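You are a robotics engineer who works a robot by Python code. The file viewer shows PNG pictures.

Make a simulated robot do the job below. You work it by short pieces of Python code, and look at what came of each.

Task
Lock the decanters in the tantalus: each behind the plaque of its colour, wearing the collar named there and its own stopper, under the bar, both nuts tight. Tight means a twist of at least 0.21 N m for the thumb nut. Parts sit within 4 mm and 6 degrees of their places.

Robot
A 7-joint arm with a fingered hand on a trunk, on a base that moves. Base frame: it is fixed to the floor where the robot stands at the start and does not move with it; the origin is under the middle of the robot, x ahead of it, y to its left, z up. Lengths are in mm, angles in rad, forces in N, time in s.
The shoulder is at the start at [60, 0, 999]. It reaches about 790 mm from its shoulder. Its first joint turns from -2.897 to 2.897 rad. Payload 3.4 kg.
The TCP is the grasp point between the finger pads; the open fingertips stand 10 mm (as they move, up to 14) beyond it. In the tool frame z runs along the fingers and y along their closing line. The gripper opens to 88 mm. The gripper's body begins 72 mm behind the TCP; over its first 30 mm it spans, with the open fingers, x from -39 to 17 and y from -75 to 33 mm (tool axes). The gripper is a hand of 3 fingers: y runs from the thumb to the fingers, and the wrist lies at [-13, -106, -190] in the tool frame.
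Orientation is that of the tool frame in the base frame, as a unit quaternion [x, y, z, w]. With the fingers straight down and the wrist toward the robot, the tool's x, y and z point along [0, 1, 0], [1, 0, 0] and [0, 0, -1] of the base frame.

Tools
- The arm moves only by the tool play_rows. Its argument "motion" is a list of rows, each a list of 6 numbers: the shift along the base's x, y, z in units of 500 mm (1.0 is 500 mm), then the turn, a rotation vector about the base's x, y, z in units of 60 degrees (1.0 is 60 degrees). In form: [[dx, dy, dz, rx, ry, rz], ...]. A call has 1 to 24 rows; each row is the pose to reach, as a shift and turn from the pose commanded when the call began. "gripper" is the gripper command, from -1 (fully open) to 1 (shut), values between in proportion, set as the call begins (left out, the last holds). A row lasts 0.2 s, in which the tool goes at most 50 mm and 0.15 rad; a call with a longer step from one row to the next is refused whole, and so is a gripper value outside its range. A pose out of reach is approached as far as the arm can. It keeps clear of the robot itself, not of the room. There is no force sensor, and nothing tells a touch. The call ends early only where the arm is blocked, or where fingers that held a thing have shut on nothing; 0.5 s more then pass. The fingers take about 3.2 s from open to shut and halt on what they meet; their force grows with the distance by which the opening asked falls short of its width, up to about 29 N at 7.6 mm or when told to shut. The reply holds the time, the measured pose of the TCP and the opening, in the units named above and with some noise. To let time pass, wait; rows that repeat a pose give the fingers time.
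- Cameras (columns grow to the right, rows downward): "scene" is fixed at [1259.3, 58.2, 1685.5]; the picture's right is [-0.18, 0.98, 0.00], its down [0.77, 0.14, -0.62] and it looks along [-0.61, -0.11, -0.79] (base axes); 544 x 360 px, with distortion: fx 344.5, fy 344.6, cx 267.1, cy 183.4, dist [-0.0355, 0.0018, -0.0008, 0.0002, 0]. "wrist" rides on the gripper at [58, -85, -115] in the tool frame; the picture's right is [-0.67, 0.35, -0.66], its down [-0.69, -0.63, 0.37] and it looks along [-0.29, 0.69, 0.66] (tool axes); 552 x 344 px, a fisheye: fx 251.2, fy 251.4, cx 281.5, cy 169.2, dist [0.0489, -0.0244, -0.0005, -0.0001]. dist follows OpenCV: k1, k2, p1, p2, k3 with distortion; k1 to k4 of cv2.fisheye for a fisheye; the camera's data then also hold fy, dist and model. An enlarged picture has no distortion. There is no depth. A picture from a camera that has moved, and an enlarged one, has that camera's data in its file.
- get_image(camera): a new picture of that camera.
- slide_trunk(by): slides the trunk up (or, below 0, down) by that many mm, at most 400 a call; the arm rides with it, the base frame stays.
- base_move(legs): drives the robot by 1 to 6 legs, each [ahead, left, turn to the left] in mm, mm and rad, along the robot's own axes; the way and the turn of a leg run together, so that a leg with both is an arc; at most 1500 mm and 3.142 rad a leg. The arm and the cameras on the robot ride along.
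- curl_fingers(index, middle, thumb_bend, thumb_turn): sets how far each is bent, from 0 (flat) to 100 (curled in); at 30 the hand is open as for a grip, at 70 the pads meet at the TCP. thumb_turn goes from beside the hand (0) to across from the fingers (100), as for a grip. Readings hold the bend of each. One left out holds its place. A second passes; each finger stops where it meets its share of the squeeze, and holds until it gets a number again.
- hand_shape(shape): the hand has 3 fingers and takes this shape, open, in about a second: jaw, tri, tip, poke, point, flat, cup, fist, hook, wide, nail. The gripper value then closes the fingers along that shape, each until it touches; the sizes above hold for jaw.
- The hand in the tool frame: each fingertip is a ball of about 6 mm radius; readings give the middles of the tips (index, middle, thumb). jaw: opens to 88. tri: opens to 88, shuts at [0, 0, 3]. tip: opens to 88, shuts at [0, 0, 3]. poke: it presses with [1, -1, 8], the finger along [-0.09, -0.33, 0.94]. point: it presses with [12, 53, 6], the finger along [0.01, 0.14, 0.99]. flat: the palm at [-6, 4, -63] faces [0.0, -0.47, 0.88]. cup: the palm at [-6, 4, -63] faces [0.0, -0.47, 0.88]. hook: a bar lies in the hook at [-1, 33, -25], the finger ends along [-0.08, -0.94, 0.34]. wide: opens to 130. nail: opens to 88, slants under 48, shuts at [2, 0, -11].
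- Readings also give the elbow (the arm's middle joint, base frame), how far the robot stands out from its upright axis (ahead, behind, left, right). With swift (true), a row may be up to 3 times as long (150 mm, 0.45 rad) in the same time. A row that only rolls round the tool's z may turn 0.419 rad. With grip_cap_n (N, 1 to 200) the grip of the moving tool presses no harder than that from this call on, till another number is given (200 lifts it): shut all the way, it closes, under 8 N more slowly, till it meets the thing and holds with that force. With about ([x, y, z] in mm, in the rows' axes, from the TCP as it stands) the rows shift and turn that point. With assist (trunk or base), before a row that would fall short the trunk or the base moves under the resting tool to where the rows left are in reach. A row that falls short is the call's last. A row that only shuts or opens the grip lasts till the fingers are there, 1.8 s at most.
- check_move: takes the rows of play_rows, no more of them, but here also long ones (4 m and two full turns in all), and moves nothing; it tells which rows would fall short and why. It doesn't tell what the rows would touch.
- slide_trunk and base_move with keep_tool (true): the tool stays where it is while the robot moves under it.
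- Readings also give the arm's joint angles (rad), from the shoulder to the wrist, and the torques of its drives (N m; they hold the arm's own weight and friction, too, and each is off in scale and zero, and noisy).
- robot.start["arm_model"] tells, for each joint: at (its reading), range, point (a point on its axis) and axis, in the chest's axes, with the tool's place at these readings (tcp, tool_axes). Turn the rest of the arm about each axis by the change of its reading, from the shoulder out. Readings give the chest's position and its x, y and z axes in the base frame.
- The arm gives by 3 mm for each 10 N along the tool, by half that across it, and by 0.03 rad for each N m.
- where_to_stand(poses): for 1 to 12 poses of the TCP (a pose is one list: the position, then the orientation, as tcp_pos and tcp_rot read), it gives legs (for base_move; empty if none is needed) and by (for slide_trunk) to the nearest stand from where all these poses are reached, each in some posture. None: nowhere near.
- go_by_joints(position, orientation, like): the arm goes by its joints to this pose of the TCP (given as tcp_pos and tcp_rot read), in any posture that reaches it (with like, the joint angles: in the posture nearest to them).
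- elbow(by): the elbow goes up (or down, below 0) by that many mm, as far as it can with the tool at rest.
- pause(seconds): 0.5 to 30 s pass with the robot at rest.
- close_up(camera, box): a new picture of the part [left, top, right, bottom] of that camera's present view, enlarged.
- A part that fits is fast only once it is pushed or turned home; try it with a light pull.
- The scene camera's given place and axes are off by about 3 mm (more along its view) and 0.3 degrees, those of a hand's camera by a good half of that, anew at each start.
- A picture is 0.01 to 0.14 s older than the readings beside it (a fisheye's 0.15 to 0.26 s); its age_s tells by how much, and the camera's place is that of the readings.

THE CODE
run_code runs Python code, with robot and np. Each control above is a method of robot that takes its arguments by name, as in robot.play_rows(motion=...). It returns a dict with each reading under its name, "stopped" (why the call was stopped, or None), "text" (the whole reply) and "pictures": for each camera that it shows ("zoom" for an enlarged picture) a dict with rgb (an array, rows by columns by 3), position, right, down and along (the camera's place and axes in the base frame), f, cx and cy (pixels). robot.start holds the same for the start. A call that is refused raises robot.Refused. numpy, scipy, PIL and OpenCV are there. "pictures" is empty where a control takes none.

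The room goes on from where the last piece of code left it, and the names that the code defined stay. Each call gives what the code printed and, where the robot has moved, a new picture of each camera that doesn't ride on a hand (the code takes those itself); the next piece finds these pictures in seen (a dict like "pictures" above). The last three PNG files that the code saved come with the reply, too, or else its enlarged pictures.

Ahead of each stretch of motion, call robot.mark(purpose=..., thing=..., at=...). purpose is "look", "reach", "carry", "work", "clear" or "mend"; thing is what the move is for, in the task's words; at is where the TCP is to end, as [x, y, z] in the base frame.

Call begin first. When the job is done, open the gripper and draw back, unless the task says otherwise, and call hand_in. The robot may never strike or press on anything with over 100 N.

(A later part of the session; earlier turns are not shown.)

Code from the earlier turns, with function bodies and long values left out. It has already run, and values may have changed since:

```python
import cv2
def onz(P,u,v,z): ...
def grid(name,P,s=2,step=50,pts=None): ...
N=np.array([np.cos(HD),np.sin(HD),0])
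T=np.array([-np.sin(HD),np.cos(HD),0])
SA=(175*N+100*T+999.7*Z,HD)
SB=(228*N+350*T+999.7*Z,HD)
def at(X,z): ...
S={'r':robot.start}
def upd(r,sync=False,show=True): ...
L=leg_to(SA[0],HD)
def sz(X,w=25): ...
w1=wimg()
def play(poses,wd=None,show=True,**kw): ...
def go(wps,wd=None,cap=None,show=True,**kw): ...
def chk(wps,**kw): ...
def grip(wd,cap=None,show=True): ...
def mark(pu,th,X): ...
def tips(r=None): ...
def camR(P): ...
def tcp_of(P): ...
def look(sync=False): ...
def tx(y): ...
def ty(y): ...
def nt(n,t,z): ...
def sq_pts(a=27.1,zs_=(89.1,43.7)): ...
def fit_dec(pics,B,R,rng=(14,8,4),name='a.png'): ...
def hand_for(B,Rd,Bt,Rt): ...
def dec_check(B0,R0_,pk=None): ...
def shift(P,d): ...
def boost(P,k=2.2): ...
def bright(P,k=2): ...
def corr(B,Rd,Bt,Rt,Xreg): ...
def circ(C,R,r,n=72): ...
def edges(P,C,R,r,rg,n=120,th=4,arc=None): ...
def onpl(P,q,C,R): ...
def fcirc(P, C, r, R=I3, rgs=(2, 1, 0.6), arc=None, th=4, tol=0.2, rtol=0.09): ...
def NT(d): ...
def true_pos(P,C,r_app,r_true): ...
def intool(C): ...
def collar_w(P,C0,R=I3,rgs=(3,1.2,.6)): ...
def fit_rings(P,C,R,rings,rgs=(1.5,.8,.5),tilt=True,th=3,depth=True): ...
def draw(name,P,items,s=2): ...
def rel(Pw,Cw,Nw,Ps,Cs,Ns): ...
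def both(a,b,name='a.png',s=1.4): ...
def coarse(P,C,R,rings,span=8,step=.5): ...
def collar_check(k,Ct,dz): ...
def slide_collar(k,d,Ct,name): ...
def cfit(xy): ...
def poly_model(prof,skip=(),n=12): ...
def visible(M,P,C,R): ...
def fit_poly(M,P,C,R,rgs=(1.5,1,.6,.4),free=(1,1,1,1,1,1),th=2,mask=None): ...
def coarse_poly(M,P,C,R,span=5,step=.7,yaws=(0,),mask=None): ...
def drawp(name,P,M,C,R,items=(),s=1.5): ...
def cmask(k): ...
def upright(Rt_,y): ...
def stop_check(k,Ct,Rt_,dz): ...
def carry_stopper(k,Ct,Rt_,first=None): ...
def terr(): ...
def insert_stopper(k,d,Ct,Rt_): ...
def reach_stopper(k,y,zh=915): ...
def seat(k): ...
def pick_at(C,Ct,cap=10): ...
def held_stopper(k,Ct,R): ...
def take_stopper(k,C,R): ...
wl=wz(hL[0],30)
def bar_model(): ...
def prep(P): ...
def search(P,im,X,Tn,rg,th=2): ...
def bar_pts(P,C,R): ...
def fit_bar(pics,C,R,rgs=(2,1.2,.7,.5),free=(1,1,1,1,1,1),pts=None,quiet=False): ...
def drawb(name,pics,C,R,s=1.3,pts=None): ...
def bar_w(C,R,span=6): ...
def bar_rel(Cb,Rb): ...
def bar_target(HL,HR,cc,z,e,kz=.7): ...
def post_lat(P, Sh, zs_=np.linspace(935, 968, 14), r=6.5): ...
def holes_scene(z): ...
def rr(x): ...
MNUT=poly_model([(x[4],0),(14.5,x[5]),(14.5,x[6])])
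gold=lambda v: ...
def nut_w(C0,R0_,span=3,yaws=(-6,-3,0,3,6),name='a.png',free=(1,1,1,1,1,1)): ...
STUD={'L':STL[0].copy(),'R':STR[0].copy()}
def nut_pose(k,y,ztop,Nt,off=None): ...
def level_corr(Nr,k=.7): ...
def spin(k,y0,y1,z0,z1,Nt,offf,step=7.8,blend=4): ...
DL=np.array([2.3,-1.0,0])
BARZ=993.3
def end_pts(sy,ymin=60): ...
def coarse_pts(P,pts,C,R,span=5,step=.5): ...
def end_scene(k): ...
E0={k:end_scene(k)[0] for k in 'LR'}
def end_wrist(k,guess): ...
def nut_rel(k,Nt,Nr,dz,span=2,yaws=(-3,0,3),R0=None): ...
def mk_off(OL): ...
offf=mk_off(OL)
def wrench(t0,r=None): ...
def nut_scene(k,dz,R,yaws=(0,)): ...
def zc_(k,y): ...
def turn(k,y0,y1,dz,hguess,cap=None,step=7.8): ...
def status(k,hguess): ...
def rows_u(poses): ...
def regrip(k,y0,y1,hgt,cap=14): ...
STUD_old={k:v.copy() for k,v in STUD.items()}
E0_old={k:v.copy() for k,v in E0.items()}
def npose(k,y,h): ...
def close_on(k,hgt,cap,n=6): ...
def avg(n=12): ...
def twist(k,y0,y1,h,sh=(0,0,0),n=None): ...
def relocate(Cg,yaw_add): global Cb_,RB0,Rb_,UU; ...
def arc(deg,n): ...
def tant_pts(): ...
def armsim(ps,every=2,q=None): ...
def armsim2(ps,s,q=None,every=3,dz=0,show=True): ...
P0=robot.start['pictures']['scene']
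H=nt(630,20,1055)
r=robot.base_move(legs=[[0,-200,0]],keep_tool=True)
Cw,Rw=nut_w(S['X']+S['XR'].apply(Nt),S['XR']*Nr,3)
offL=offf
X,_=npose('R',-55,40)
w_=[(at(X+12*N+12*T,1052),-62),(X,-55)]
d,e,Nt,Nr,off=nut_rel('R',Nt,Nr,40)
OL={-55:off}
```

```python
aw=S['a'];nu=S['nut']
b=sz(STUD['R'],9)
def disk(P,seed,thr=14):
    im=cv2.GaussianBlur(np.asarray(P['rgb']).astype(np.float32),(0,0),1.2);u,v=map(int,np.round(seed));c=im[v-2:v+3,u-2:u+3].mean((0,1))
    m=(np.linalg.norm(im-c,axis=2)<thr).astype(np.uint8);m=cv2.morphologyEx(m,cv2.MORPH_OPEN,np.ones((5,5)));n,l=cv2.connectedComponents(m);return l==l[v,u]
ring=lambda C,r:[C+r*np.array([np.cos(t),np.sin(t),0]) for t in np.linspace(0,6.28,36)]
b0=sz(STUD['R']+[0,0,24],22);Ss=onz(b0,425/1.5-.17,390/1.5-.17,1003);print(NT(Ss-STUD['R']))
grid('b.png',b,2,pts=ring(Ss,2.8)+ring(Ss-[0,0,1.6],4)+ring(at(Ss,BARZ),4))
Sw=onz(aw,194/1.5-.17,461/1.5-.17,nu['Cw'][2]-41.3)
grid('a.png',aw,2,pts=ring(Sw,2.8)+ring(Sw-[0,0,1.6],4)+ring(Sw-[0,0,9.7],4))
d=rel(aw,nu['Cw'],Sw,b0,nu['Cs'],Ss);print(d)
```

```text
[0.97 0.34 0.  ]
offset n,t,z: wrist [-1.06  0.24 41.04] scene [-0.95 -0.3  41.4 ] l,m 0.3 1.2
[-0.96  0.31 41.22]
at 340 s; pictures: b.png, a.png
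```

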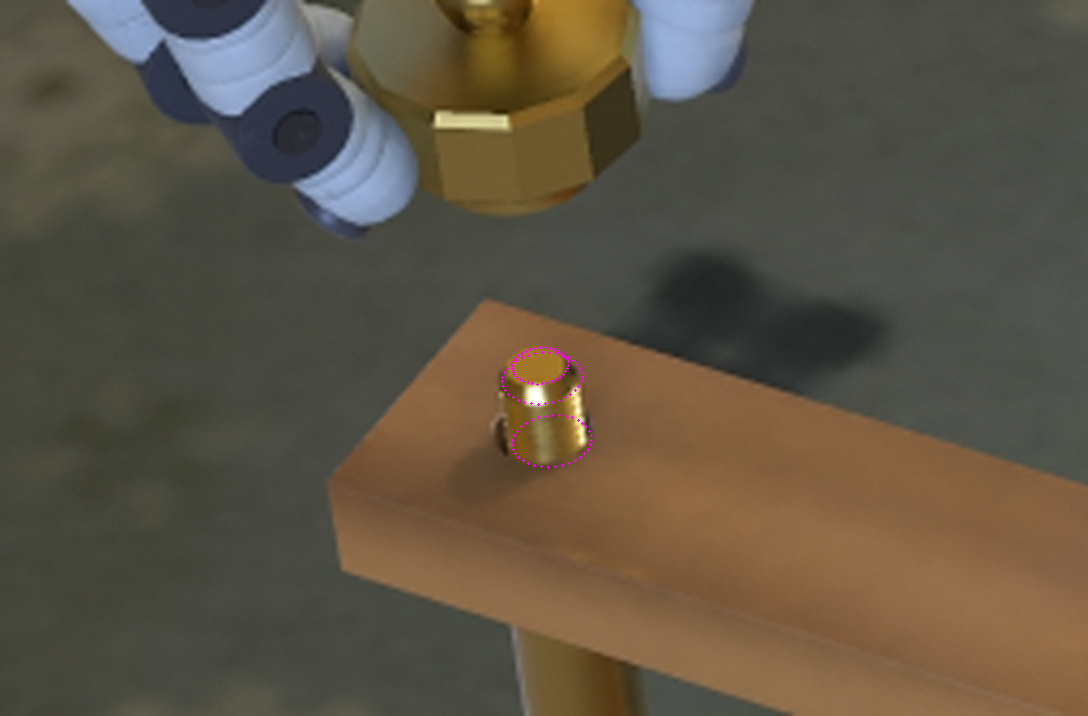

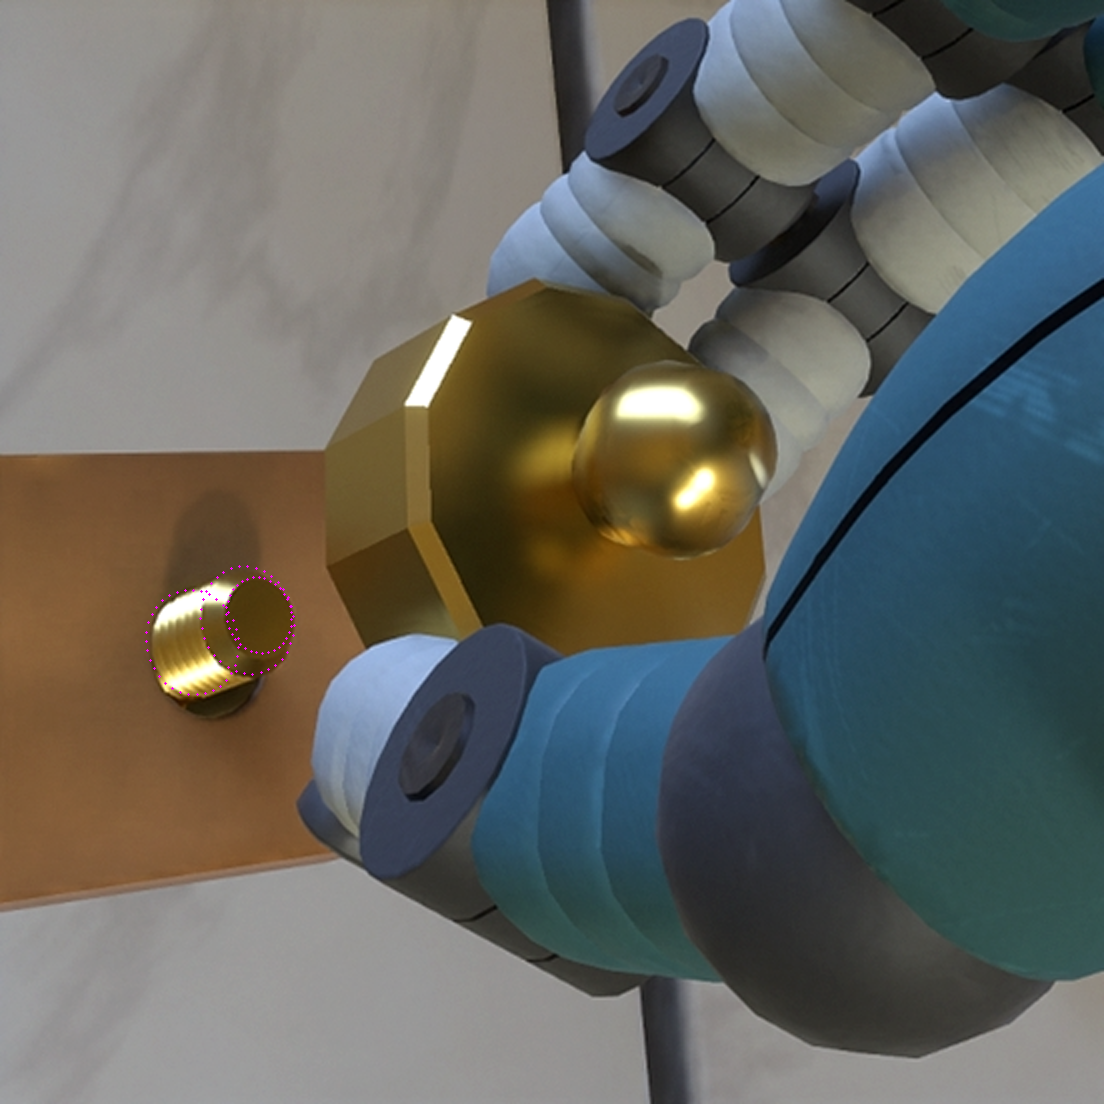

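```python
STUD['R']=Ss.copy();STUD_old['R']=STUD['R']-E0['R']+E0_old['R']
off=S['p']+e+S['R'].apply(Nt)-(Ss+d);print(off,offL(-55))
OL={-55:off};dO=off-offL(-55)-np.array([.5,0,.7])
offf=lambda y:offL(y)+dO
LC=level_corr(Nr,.8);print(LC.as_rotvec(degrees=True))
ps=spin('R',-55,80,41,22,Nt,offf,8.0,6);print(robot.check_move(motion=rows_u(ps))['text'])
play(ps)
d,e,Nt,Nr,off=nut_rel('R',Nt,Nr,22);print(d,offf(80))
```

```text
[ 0.4  -3.01  2.92] [-0.54 -2.79  2.55]
[-0.73  1.24  0.  ]
every row is in reach
fingertips at the last pose, as now bent (base frame): [[473.0, -234.0, 1021.0], [487.0, -238.0, 1021.0], [473.0, -270.0, 1022.0]]
cmd [ 474.92 -251.   1023.37] t 344.4 stop None tcp [477.2, -251.2, 1024.0] yaw 80.2 zax [-0.025, 0.016] w 20.9 q [1.012, 0.347, 0.204, 1.403, 0.284, 1.955, -2.499] chest [261.3, 61.6, 998.4]
cam tcp [ 476.7  -249.89 1023.09] yaw 80.08 zax [-0.0256, 0.0149] | cam-cmd [ 1.79  1.11 -0.28] read-cam [ 0.5  -1.31  0.91]
  poly [ 474.1  -251.53 1027.09] tilt n,t [0.11 0.06] inl 74 / 88 / 108
nut in tool [ 2.39 -2.02 -3.95] ang -142.4 rel hand 17.5
bar end moved [-0.26 -0.05  0.  ]
  bar [ 471.67 -255.39 1001.11] yaw -13.46 left end up 0.00 far side up -0.00 inl 76 / 97
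wrist only [ 0.5   2.56 16.27]
  poly [ 473.98 -247.86 1019.27] tilt n,t [0.11 0.06] inl 30 / 46 / 109
offset n,t,z: wrist [-0.1   1.13 18.32] scene [ 0.22  0.87 18.23] l,m -2.0 2.0
track err [ 1.82  1.1  -0.24]
OFF here [-1.81 -5.43  5.84]
[ 0.39  0.92 18.27] [-3.89 -5.06  2.49]
at 344 s; pictures: scene, c.png, a.png, b.png
```

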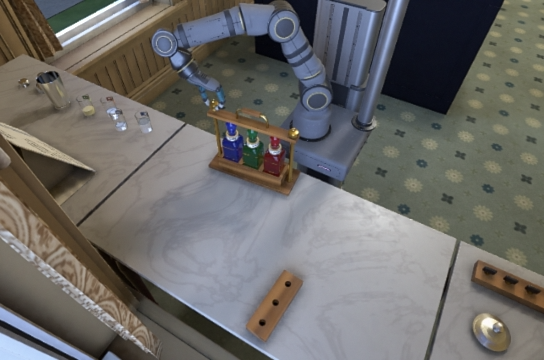

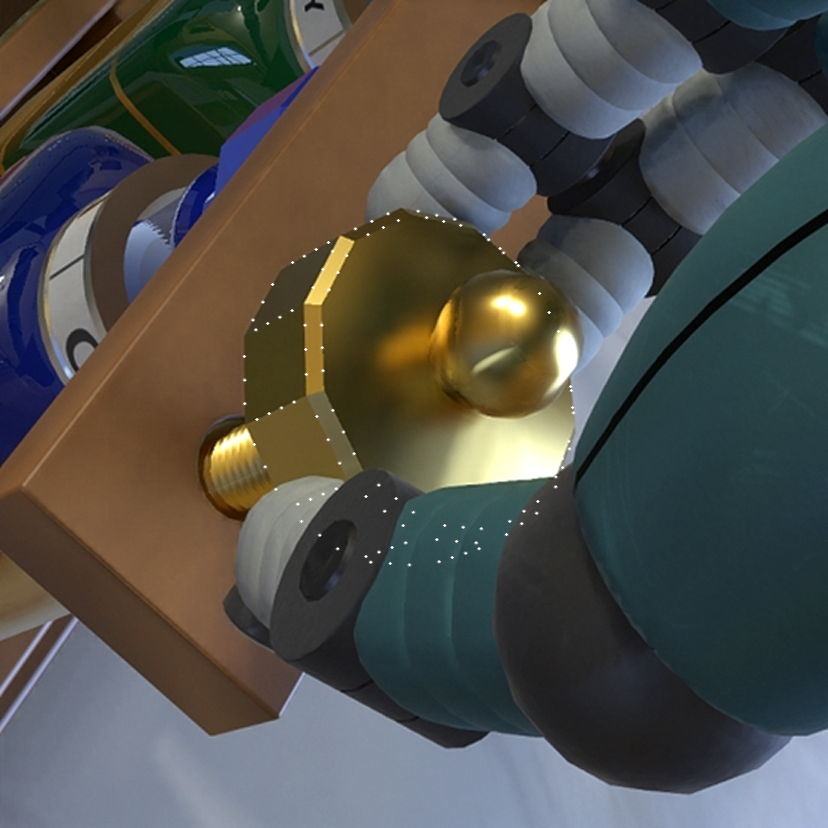

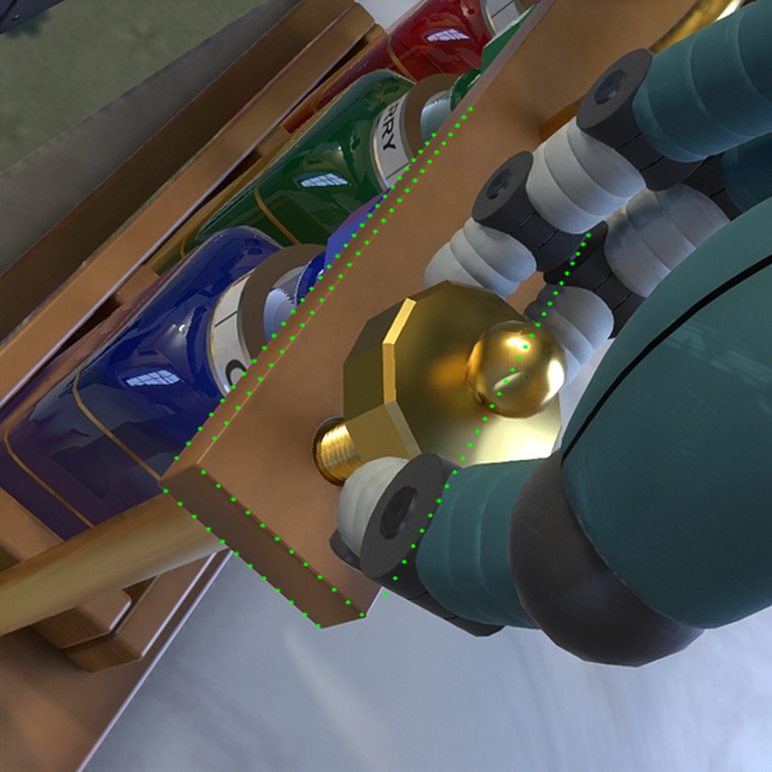

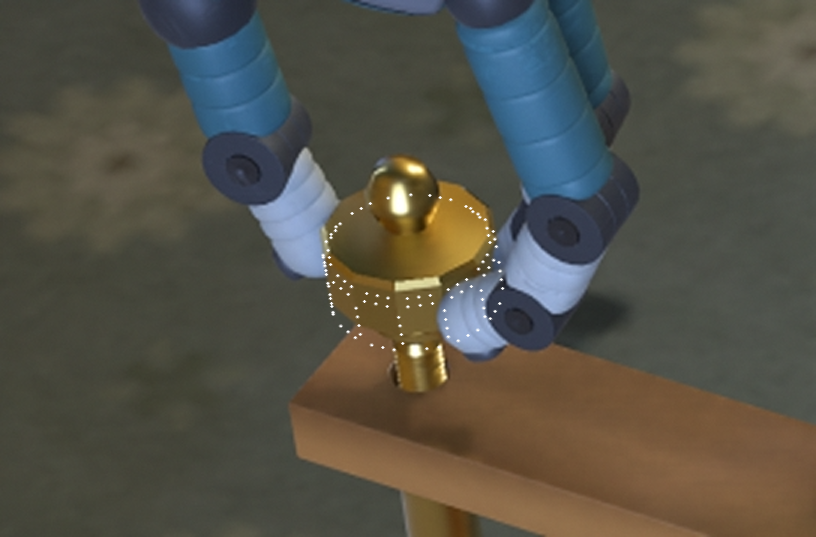

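```python
def nut_rel2(k,Nt,Nr,dz):
    sy=1 if k=='L' else -1
    look();Cw,Rw=nut_w(S['X']+S['XR'].apply(Nt),S['XR']*Nr,2,(-3,0,3),'c.png');aw=S['a']
    Es,_=end_scene(k);print('bar end moved',NT(Es-E0[k]))
    Ew,Rbw,a=end_wrist(k,Cw-[0,0,dz+1003-BARZ]);dv=Ew-a['position'];Ew=a['position']+dv*(Cw[2]-dz-9.7-a['position'][2])/dv[2];Nw=Ew+STUD[k]-E0[k]
    b=sz(STUD[k]+[0,0,dz*.6],20)
    C0,_=coarse_poly(MNUT,b,STUD[k]+[0,0,dz],Rw,5,.5,mask=gold);Cs,_=fit_poly(MNUT,b,C0,Rw,rgs=(.8,.6,.5),free=(1,1,0,0,0,0),mask=gold)
    d=rel(a,Cw,Nw,b,Cs,STUD[k]);e=terr();drawp('b.png',b,MNUT,Cs,Rw,s=1.8)
    Sw=Cw-d;grid('a.png',aw,2,pts=ring(Sw-[0,0,9.7],3.9)+ring(Sw-[0,0,1.6],3.9))
    off=S['p']+e+S['R'].apply(intool(Cw))-(STUD[k]+d);print('OFF here',off)
    S['nut']=dict(Cw=Cw,Rw=Rw,Nw=Nw,Cs=Cs)
    return d,e,intool(Cw),S['XR'].inv()*Rw,off
d,e,Nt,Nr,off=nut_rel2('R',Nt,Nr,21);print(d,e,offf(80))
```

```text
cam tcp [ 476.7  -249.89 1023.09] yaw 80.08 zax [-0.0256, 0.0149] | cam-cmd [ 1.79  1.11 -0.28] read-cam [ 0.5  -1.31  0.91]
  poly [ 473.94 -251.79 1027.45] tilt n,t [0.15 0.29] inl 72 / 85 / 108
nut in tool [ 2.52 -2.31 -4.31] ang -142.6 rel hand 17.4
bar end moved [-0.25 -0.06  0.  ]
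  bar [ 471.63 -255.48 1001.35] yaw -13.45 left end up 0.00 far side up -0.00 inl 85 / 99
  poly [ 475.41 -247.21 1024.  ] tilt n,t [0.15 0.29] inl 64 / 83 / 109
offset n,t,z: wrist [-0.68 -0.28 20.58] scene [-1.07  0.04 20.69] l,m 0.4 -0.3
track err [ 1.82  1.1  -0.24]
OFF here [-0.98 -4.91  3.83]
[-0.86  0.18 20.64] [ 2.08  0.43 -0.24] [-3.89 -5.06  2.49]
at 344 s; pictures: c.png, b.png, a.png
```

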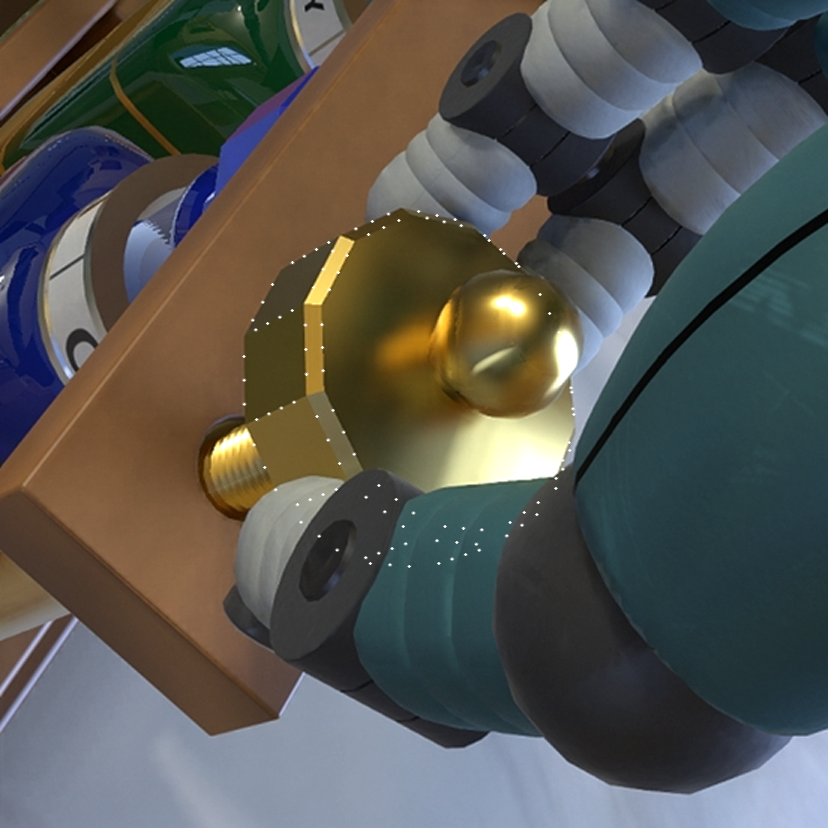

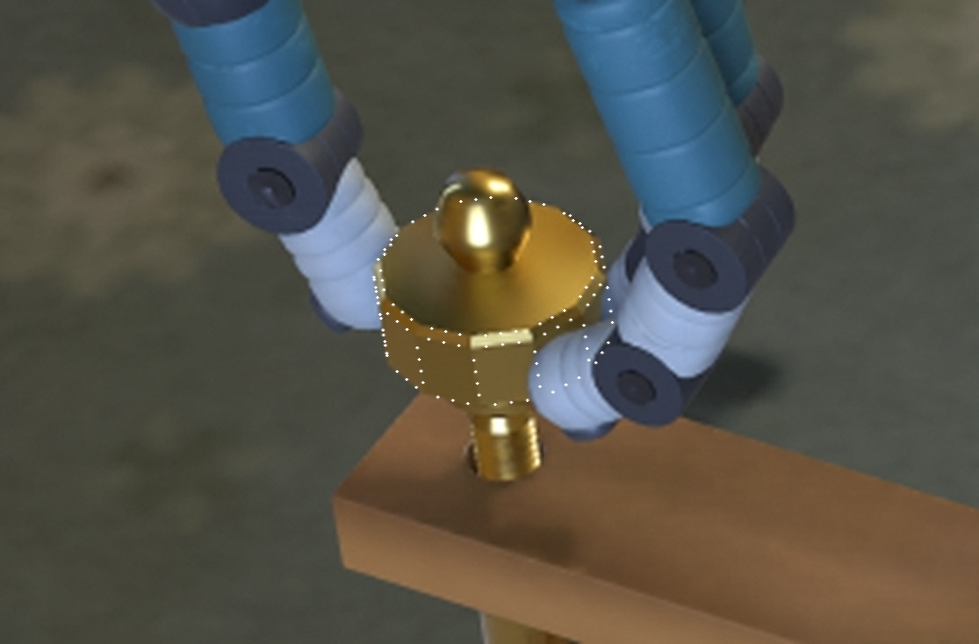

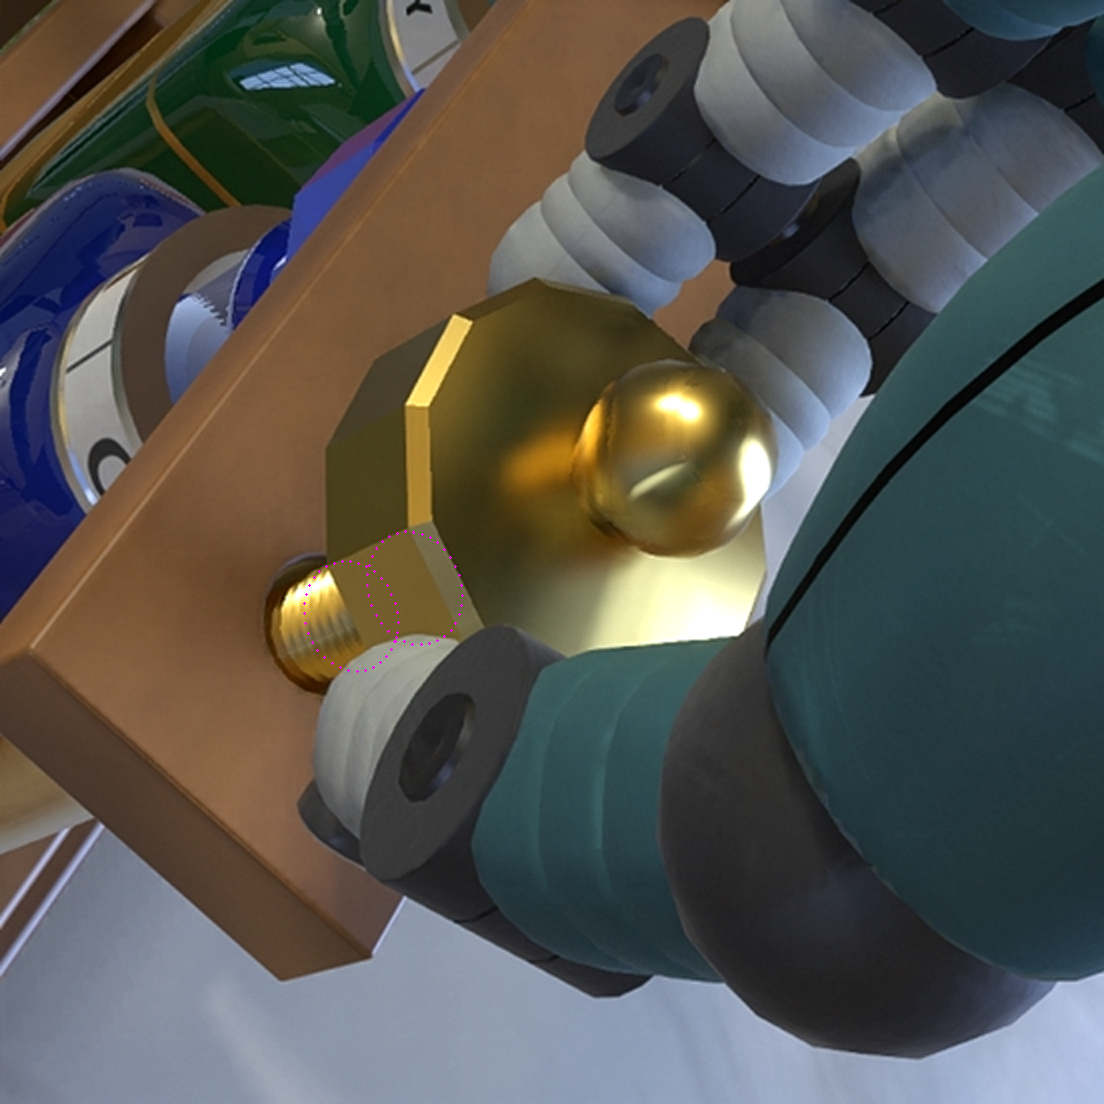

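```python
tq0=np.array(S['r']['joint torques']);print(tq0)
g=S['p']+[1.2,-.15,-5.6];p0=S['p'].copy()
play([(p0+(g-p0)*np.array([fx,fx,fz]),S['R']) for fx,fz in((.7,.3),(1,.7),(1,1))])
d,e,Nt,Nr,off=nut_rel2('R',Nt,Nr,15);print(d,e,S['r']['joint torques'])
```

```text
[-0.84 -6.34  1.01 -3.48  0.18  0.46  0.  ]
cmd [ 476.12 -251.15 1017.77] t 345.4 stop None tcp [477.2, -250.6, 1017.9] yaw 80.2 zax [-0.025, 0.016] w 20.9 q [1.012, 0.353, 0.204, 1.415, 0.283, 1.939, -2.505] chest [261.3, 61.6, 998.4]
cam tcp [ 478.24 -251.28 1017.42] yaw 80.06 zax [-0.0247, 0.0143] | cam-cmd [ 2.13 -0.13 -0.36] read-cam [-1.04  0.68  0.48]
  poly [ 475.6  -252.94 1021.4 ] tilt n,t [-0.06  0.26] inl 71 / 88 / 108
nut in tool [ 2.43 -2.05 -3.94] ang -142.5 rel hand 17.5
bar end moved [-0.29  0.11  0.  ]
  bar [ 472.17 -256.6   999.27] yaw -13.90 left end up 0.00 far side up -0.00 inl 71 / 94
  poly [ 475.79 -247.98 1018.  ] tilt n,t [-0.06  0.26] inl 67 / 83 / 109
offset n,t,z: wrist [ 0.56  0.43 15.85] scene [ 0.63  0.38 15.83] l,m -0.8 0.8
track err [ 1.29  0.86 -0.57]
OFF here [-1.8  -4.87  2.33]
[ 0.7   0.18 15.84] [ 1.5   0.38 -0.57] [-0.81, -6.35, 0.88, -3.2, 0.26, 0.37, 0.06]
at 345 s; pictures: scene, c.png, b.png, a.png
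```

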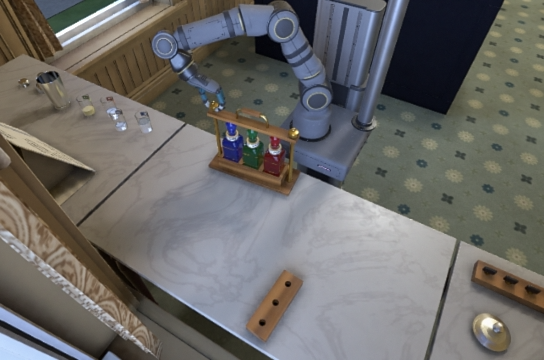

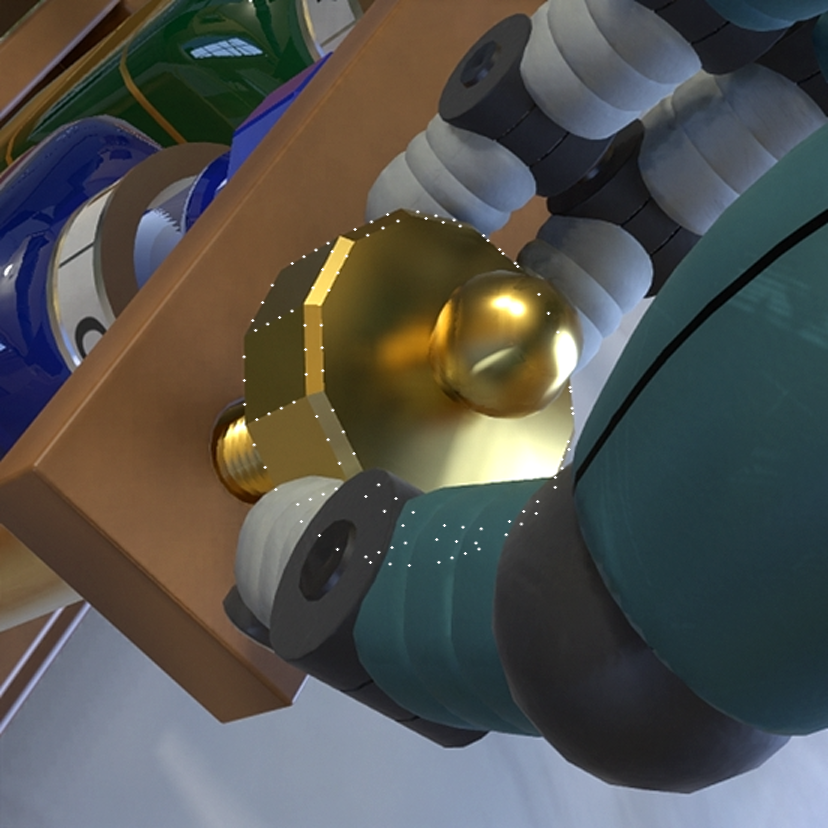

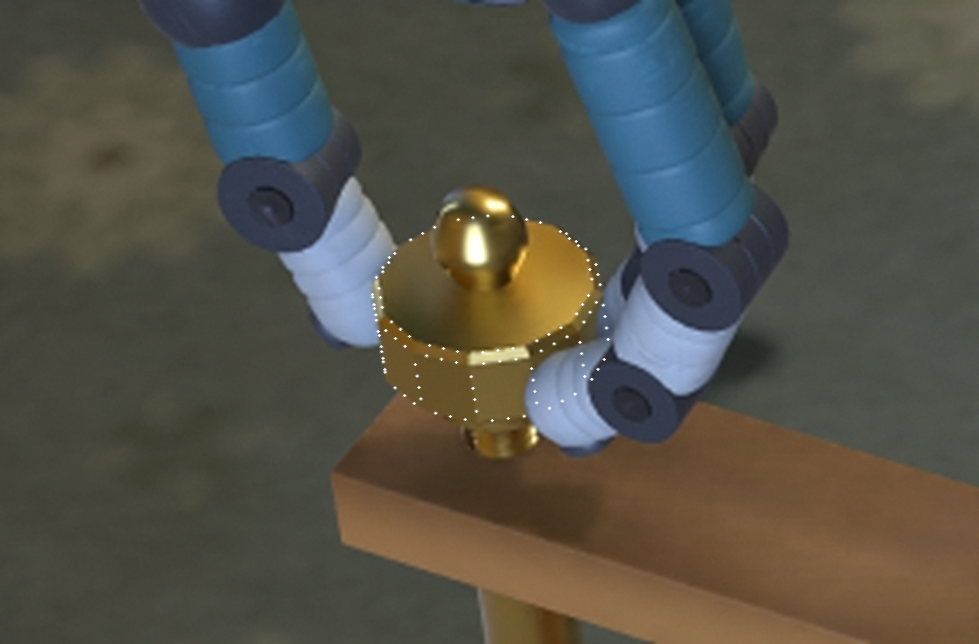

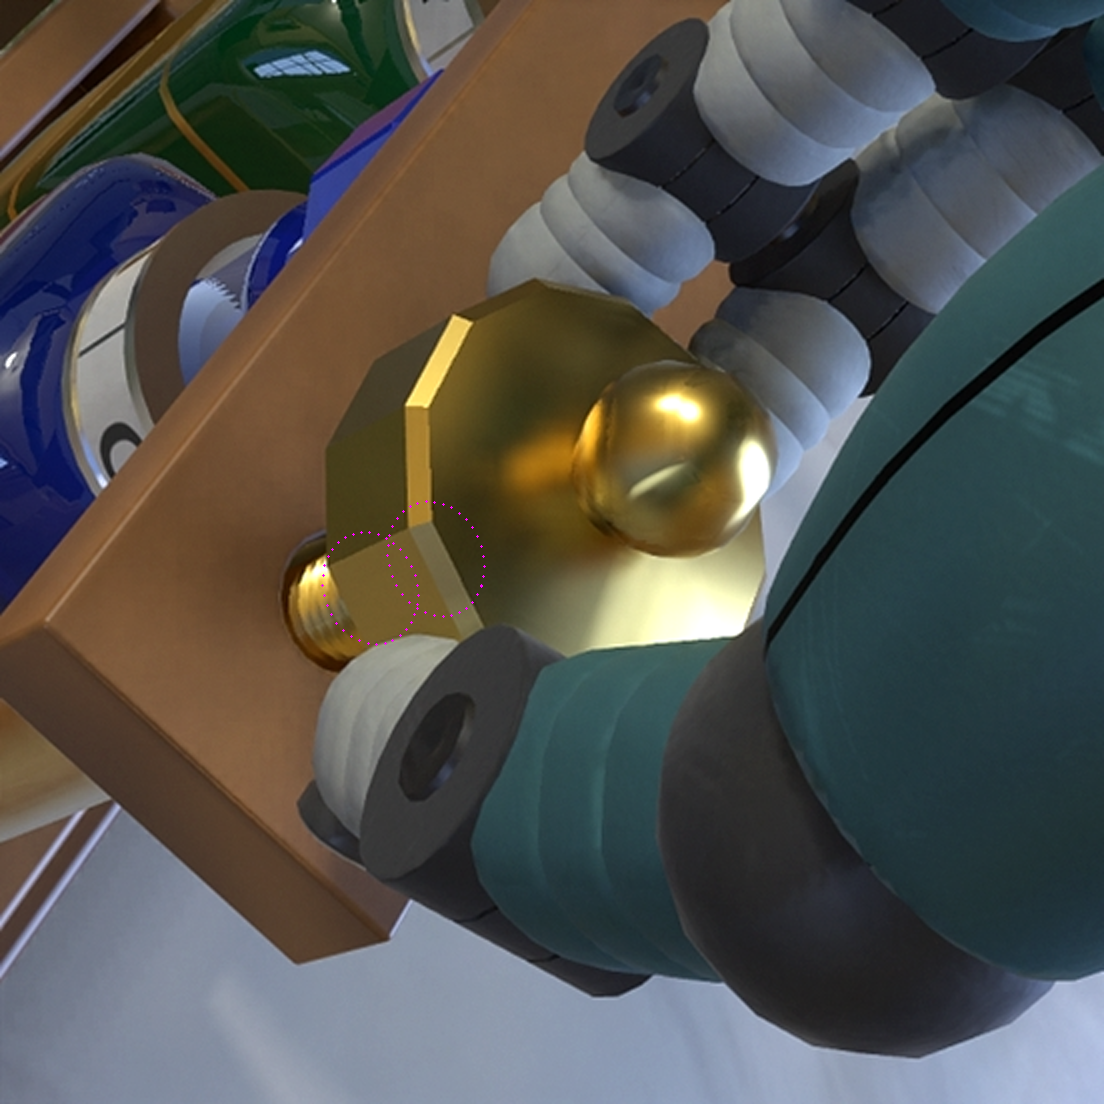

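```python
tq0=(tq0+np.array(S['r']['joint torques']))/2
g=S['p']+[-.5,-.15,-5.8];p0=S['p'].copy()
play([(p0+(g-p0)*np.array([fx,fx,fz]),S['R']) for fx,fz in((.8,.2),(1,.5),(1,.8),(1,1))])
d,e,Nt,Nr,off=nut_rel2('R',Nt,Nr,10.8);print(d,e,S['r']['joint torques'],wrench(tq0))
o=nut_scene('R',10.8,S['nut']['Rw'])
```

```text
cmd [ 475.62 -251.3  1011.97] t 346.6 stop None tcp [475.1, -251.4, 1011.7] yaw 80.1 zax [-0.027, 0.016] w 20.9 q [1.014, 0.358, 0.202, 1.426, 0.279, 1.925, -2.513] chest [261.2, 61.7, 998.4]
cam tcp [ 475.71 -252.16 1012.02] yaw 80.14 zax [-0.024, 0.0162] | cam-cmd [ 0.09 -0.86  0.05] read-cam [-0.61  0.76 -0.32]
  poly [ 472.95 -253.72 1016.01] tilt n,t [0.14 0.35] inl 74 / 84 / 108
nut in tool [ 2.56 -1.96 -3.95] ang -142.7 rel hand 17.2
bar end moved [-0.28  0.19  0.  ]
  bar [ 471.61 -254.27  994.56] yaw -13.92 left end up 0.00 far side up -0.00 inl 76 / 84
  poly [ 476.21 -248.2  1013.8 ] tilt n,t [0.14 0.35] inl 72 / 85 / 109
offset n,t,z: wrist [ 0.79 -0.39 10.96] scene [ 0.53 -0.18 11.04] l,m -0.2 0.2
track err [-0.16 -0.37 -0.65]
OFF here [-4.01 -4.92  1.31]
[ 0.53 -0.49 11.  ] [-0.27 -0.3  -0.65] [-0.3, -7.06, 0.73, -3.19, 0.28, 0.29, -0.02] [-0.07  0.29  0.29  0.01  0.04  0.02]
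  poly [ 476.2  -248.16 1013.8 ] tilt n,t [0.14 0.35] inl 70 / 85 / 105
scene: lateral [ 0.29 -0.33] height if centred 10.80 ang 6.8
at 347 s; pictures: scene, c.png, a.png, b.png
```

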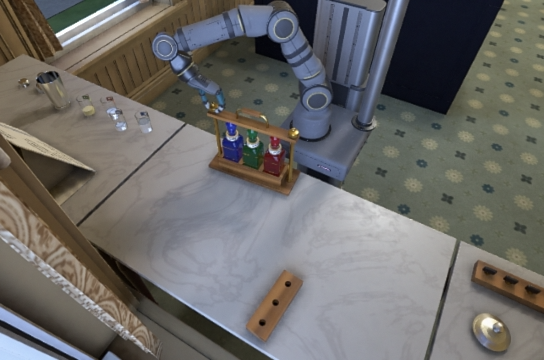

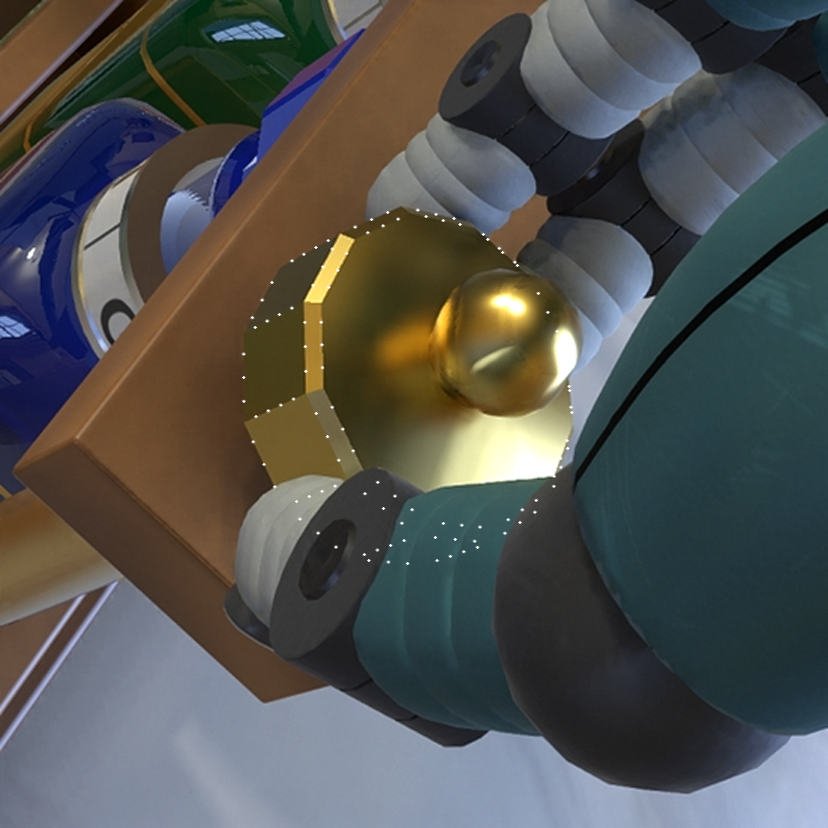

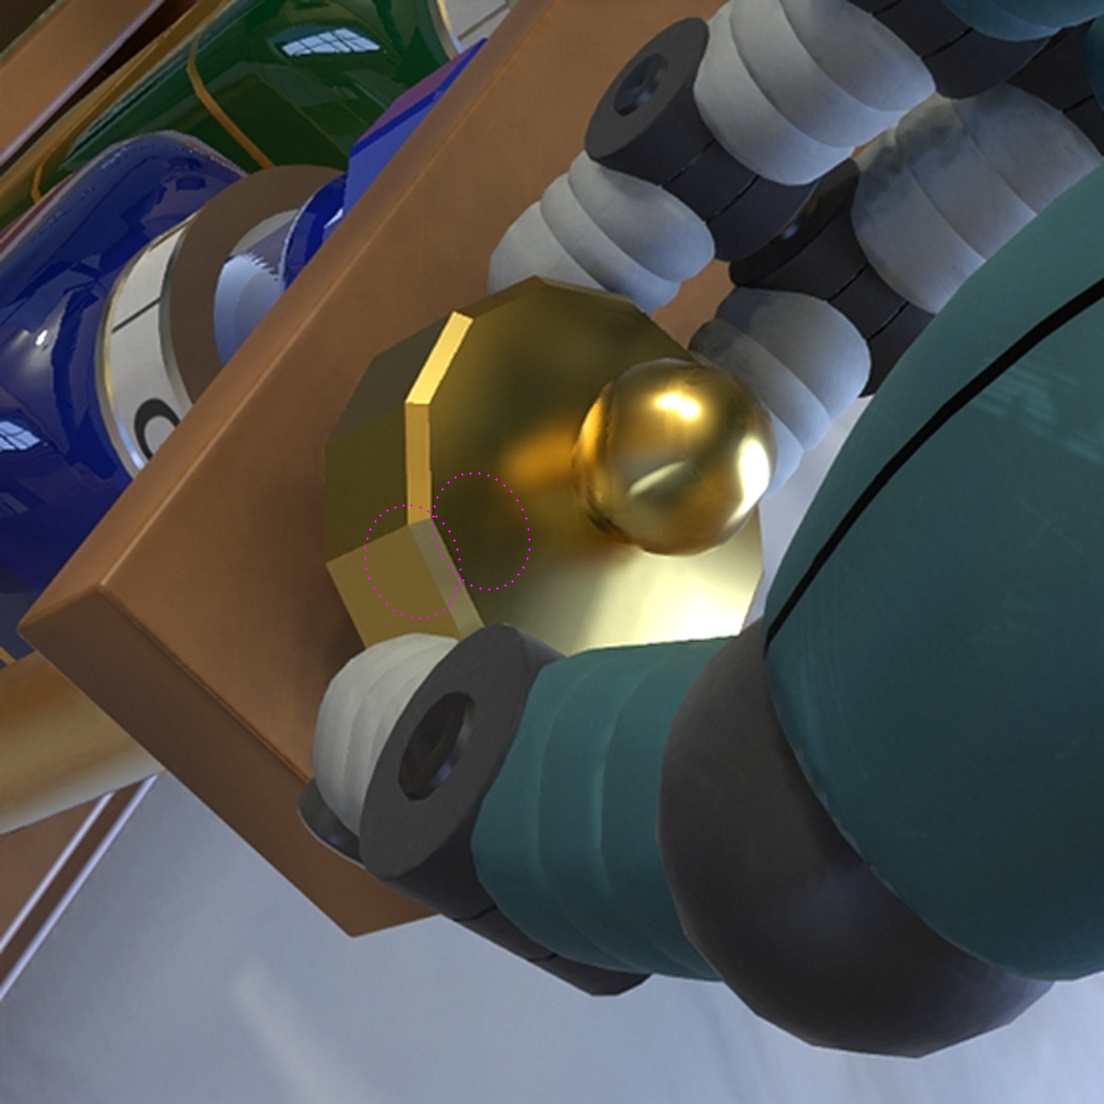

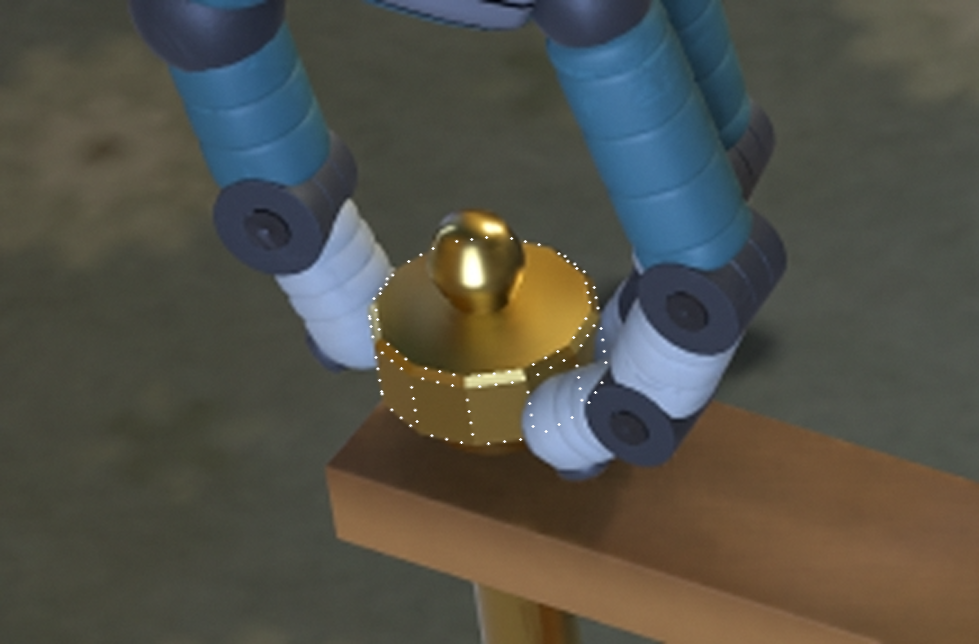

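```python
OL={-55:np.array([-.4,-3.05,2.3]),25:offL(25)+[.6,-.3,.3],80:np.array([-3.4,-5.1,2.9])};offf=mk_off(OL)
Nt=np.array([2.5,-2.1,-4.0]);print(zc_('R',80))
mark('work','right thumb nut',S['p'])
z0=zc_('R',80)-.9
play(spin('R',80,35,z0,z0-.15,Nt,offf,6,2));print(S['r']['joint torques'],S['r']['fingertips'])
Cw,Rw,o=status('R',10.7)
```

```text
10.100149660241845
cmd [ 475.89 -252.21 1010.46] t 348.7 stop None tcp [475.6, -251.9, 1011.4] yaw 35.3 zax [-0.007, 0.026] w 20.3 q [1.086, 0.147, 0.08, 1.696, 0.576, 1.602, -2.028] chest [261.2, 62.0, 998.4]
[-0.1, -5.35, -0.23, -3.22, 0.3, -0.02, 0.04] [[4.5, 15.5, 3.3], [-8.7, 15.4, 3.3], [-0.4, -18.4, 2.9]]
cam tcp [ 477.6  -252.74 1011.14] yaw 35.34 zax [-0.0082, 0.0264] | cam-cmd [ 1.71 -0.52  0.69] read-cam [-2.    0.84  0.26]
track err [0.45 0.25 0.34]
  poly [ 474.79 -252.16 1015.15] tilt n,t [-0.15 -0.17] inl 88 / 99 / 118
nut in tool [ 2.2  -1.93 -3.96] ang 175.8 rel hand 20.4
  poly [ 476.28 -248.16 1013.7 ] tilt n,t [-0.16 -0.17] inl 30 / 30 / 112
scene: lateral [ 0.31 -0.35] height if centred 10.64 ang 24.8
bar end moved [-0.2   0.22  0.  ]
at 349 s; pictures: scene, a.png, b.png
```

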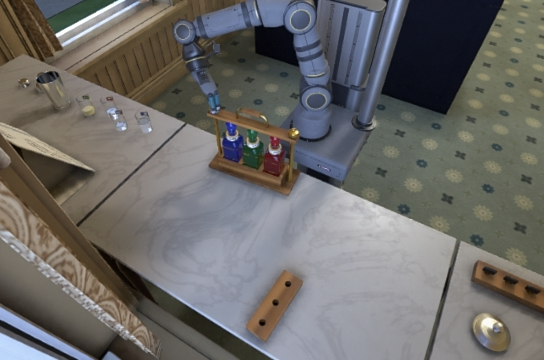

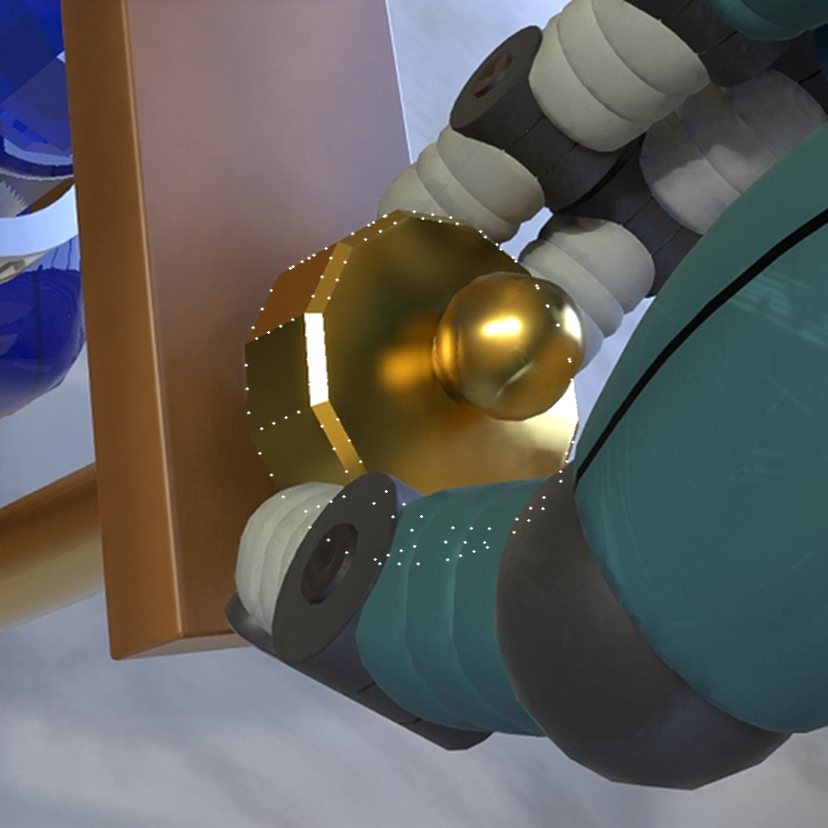

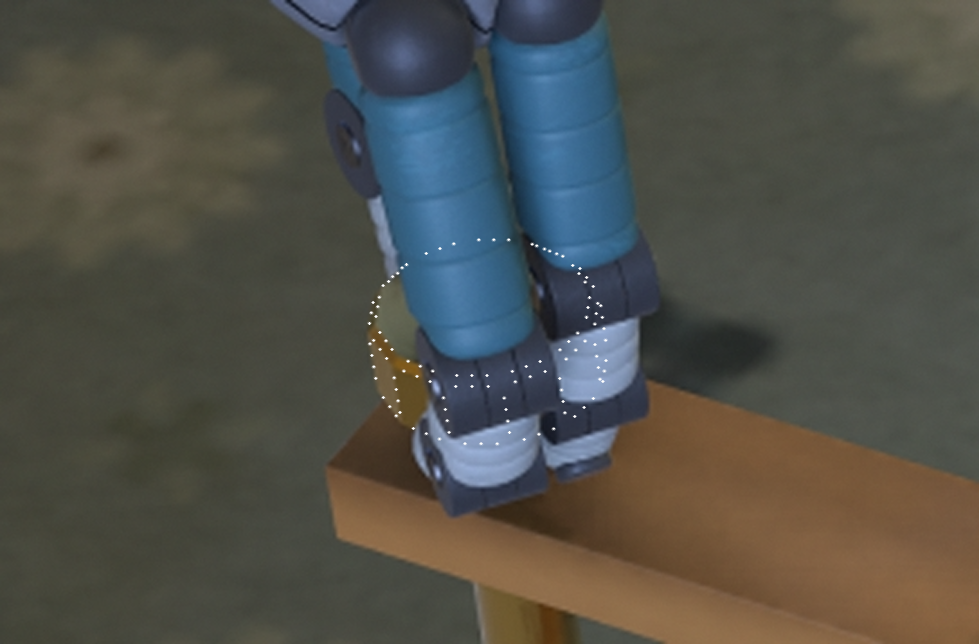

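```python
Cw,Rw,o=turn('R',35,-20,-0.15,10.5)
```

```text
cmd [ 475.6  -253.42 1010.19] t 351.0 stop None tcp [476.7, -253.7, 1010.9] yaw -19.7 zax [0.021, 0.019] w 20.3 q [1.108, -0.232, 0.052, 2.107, 0.695, 1.042, -1.335] chest [261.3, 62.0, 998.5]
z cmd 8.9 [-0.17, -2.57, 0.03, -2.56, -0.12, 0.07, 0.04] [[4.5, 15.5, 3.3], [-8.7, 15.4, 3.3], [-0.4, -18.4, 2.9]]
cam tcp [ 476.28 -253.4  1010.7 ] yaw -19.85 zax [0.0219, 0.0225] | cam-cmd [0.69 0.02 0.51] read-cam [ 0.42 -0.3   0.2 ]
track err [0.9  0.25 0.13]
  poly [ 475.42 -250.85 1014.96] tilt n,t [0.15 0.22] inl 83 / 93 / 108
nut in tool [ 2.23 -1.63 -4.22] ang 120.7 rel hand 20.5
  poly [ 476.22 -248.13 1013.5 ] tilt n,t [0.16 0.22] inl 53 / 63 / 109
scene: lateral [ 0.28 -0.32] height if centred 10.48 ang 0.2
bar end moved [ 0.   -2.31  0.  ]
at 351 s; pictures: scene, a.png, b.png
```

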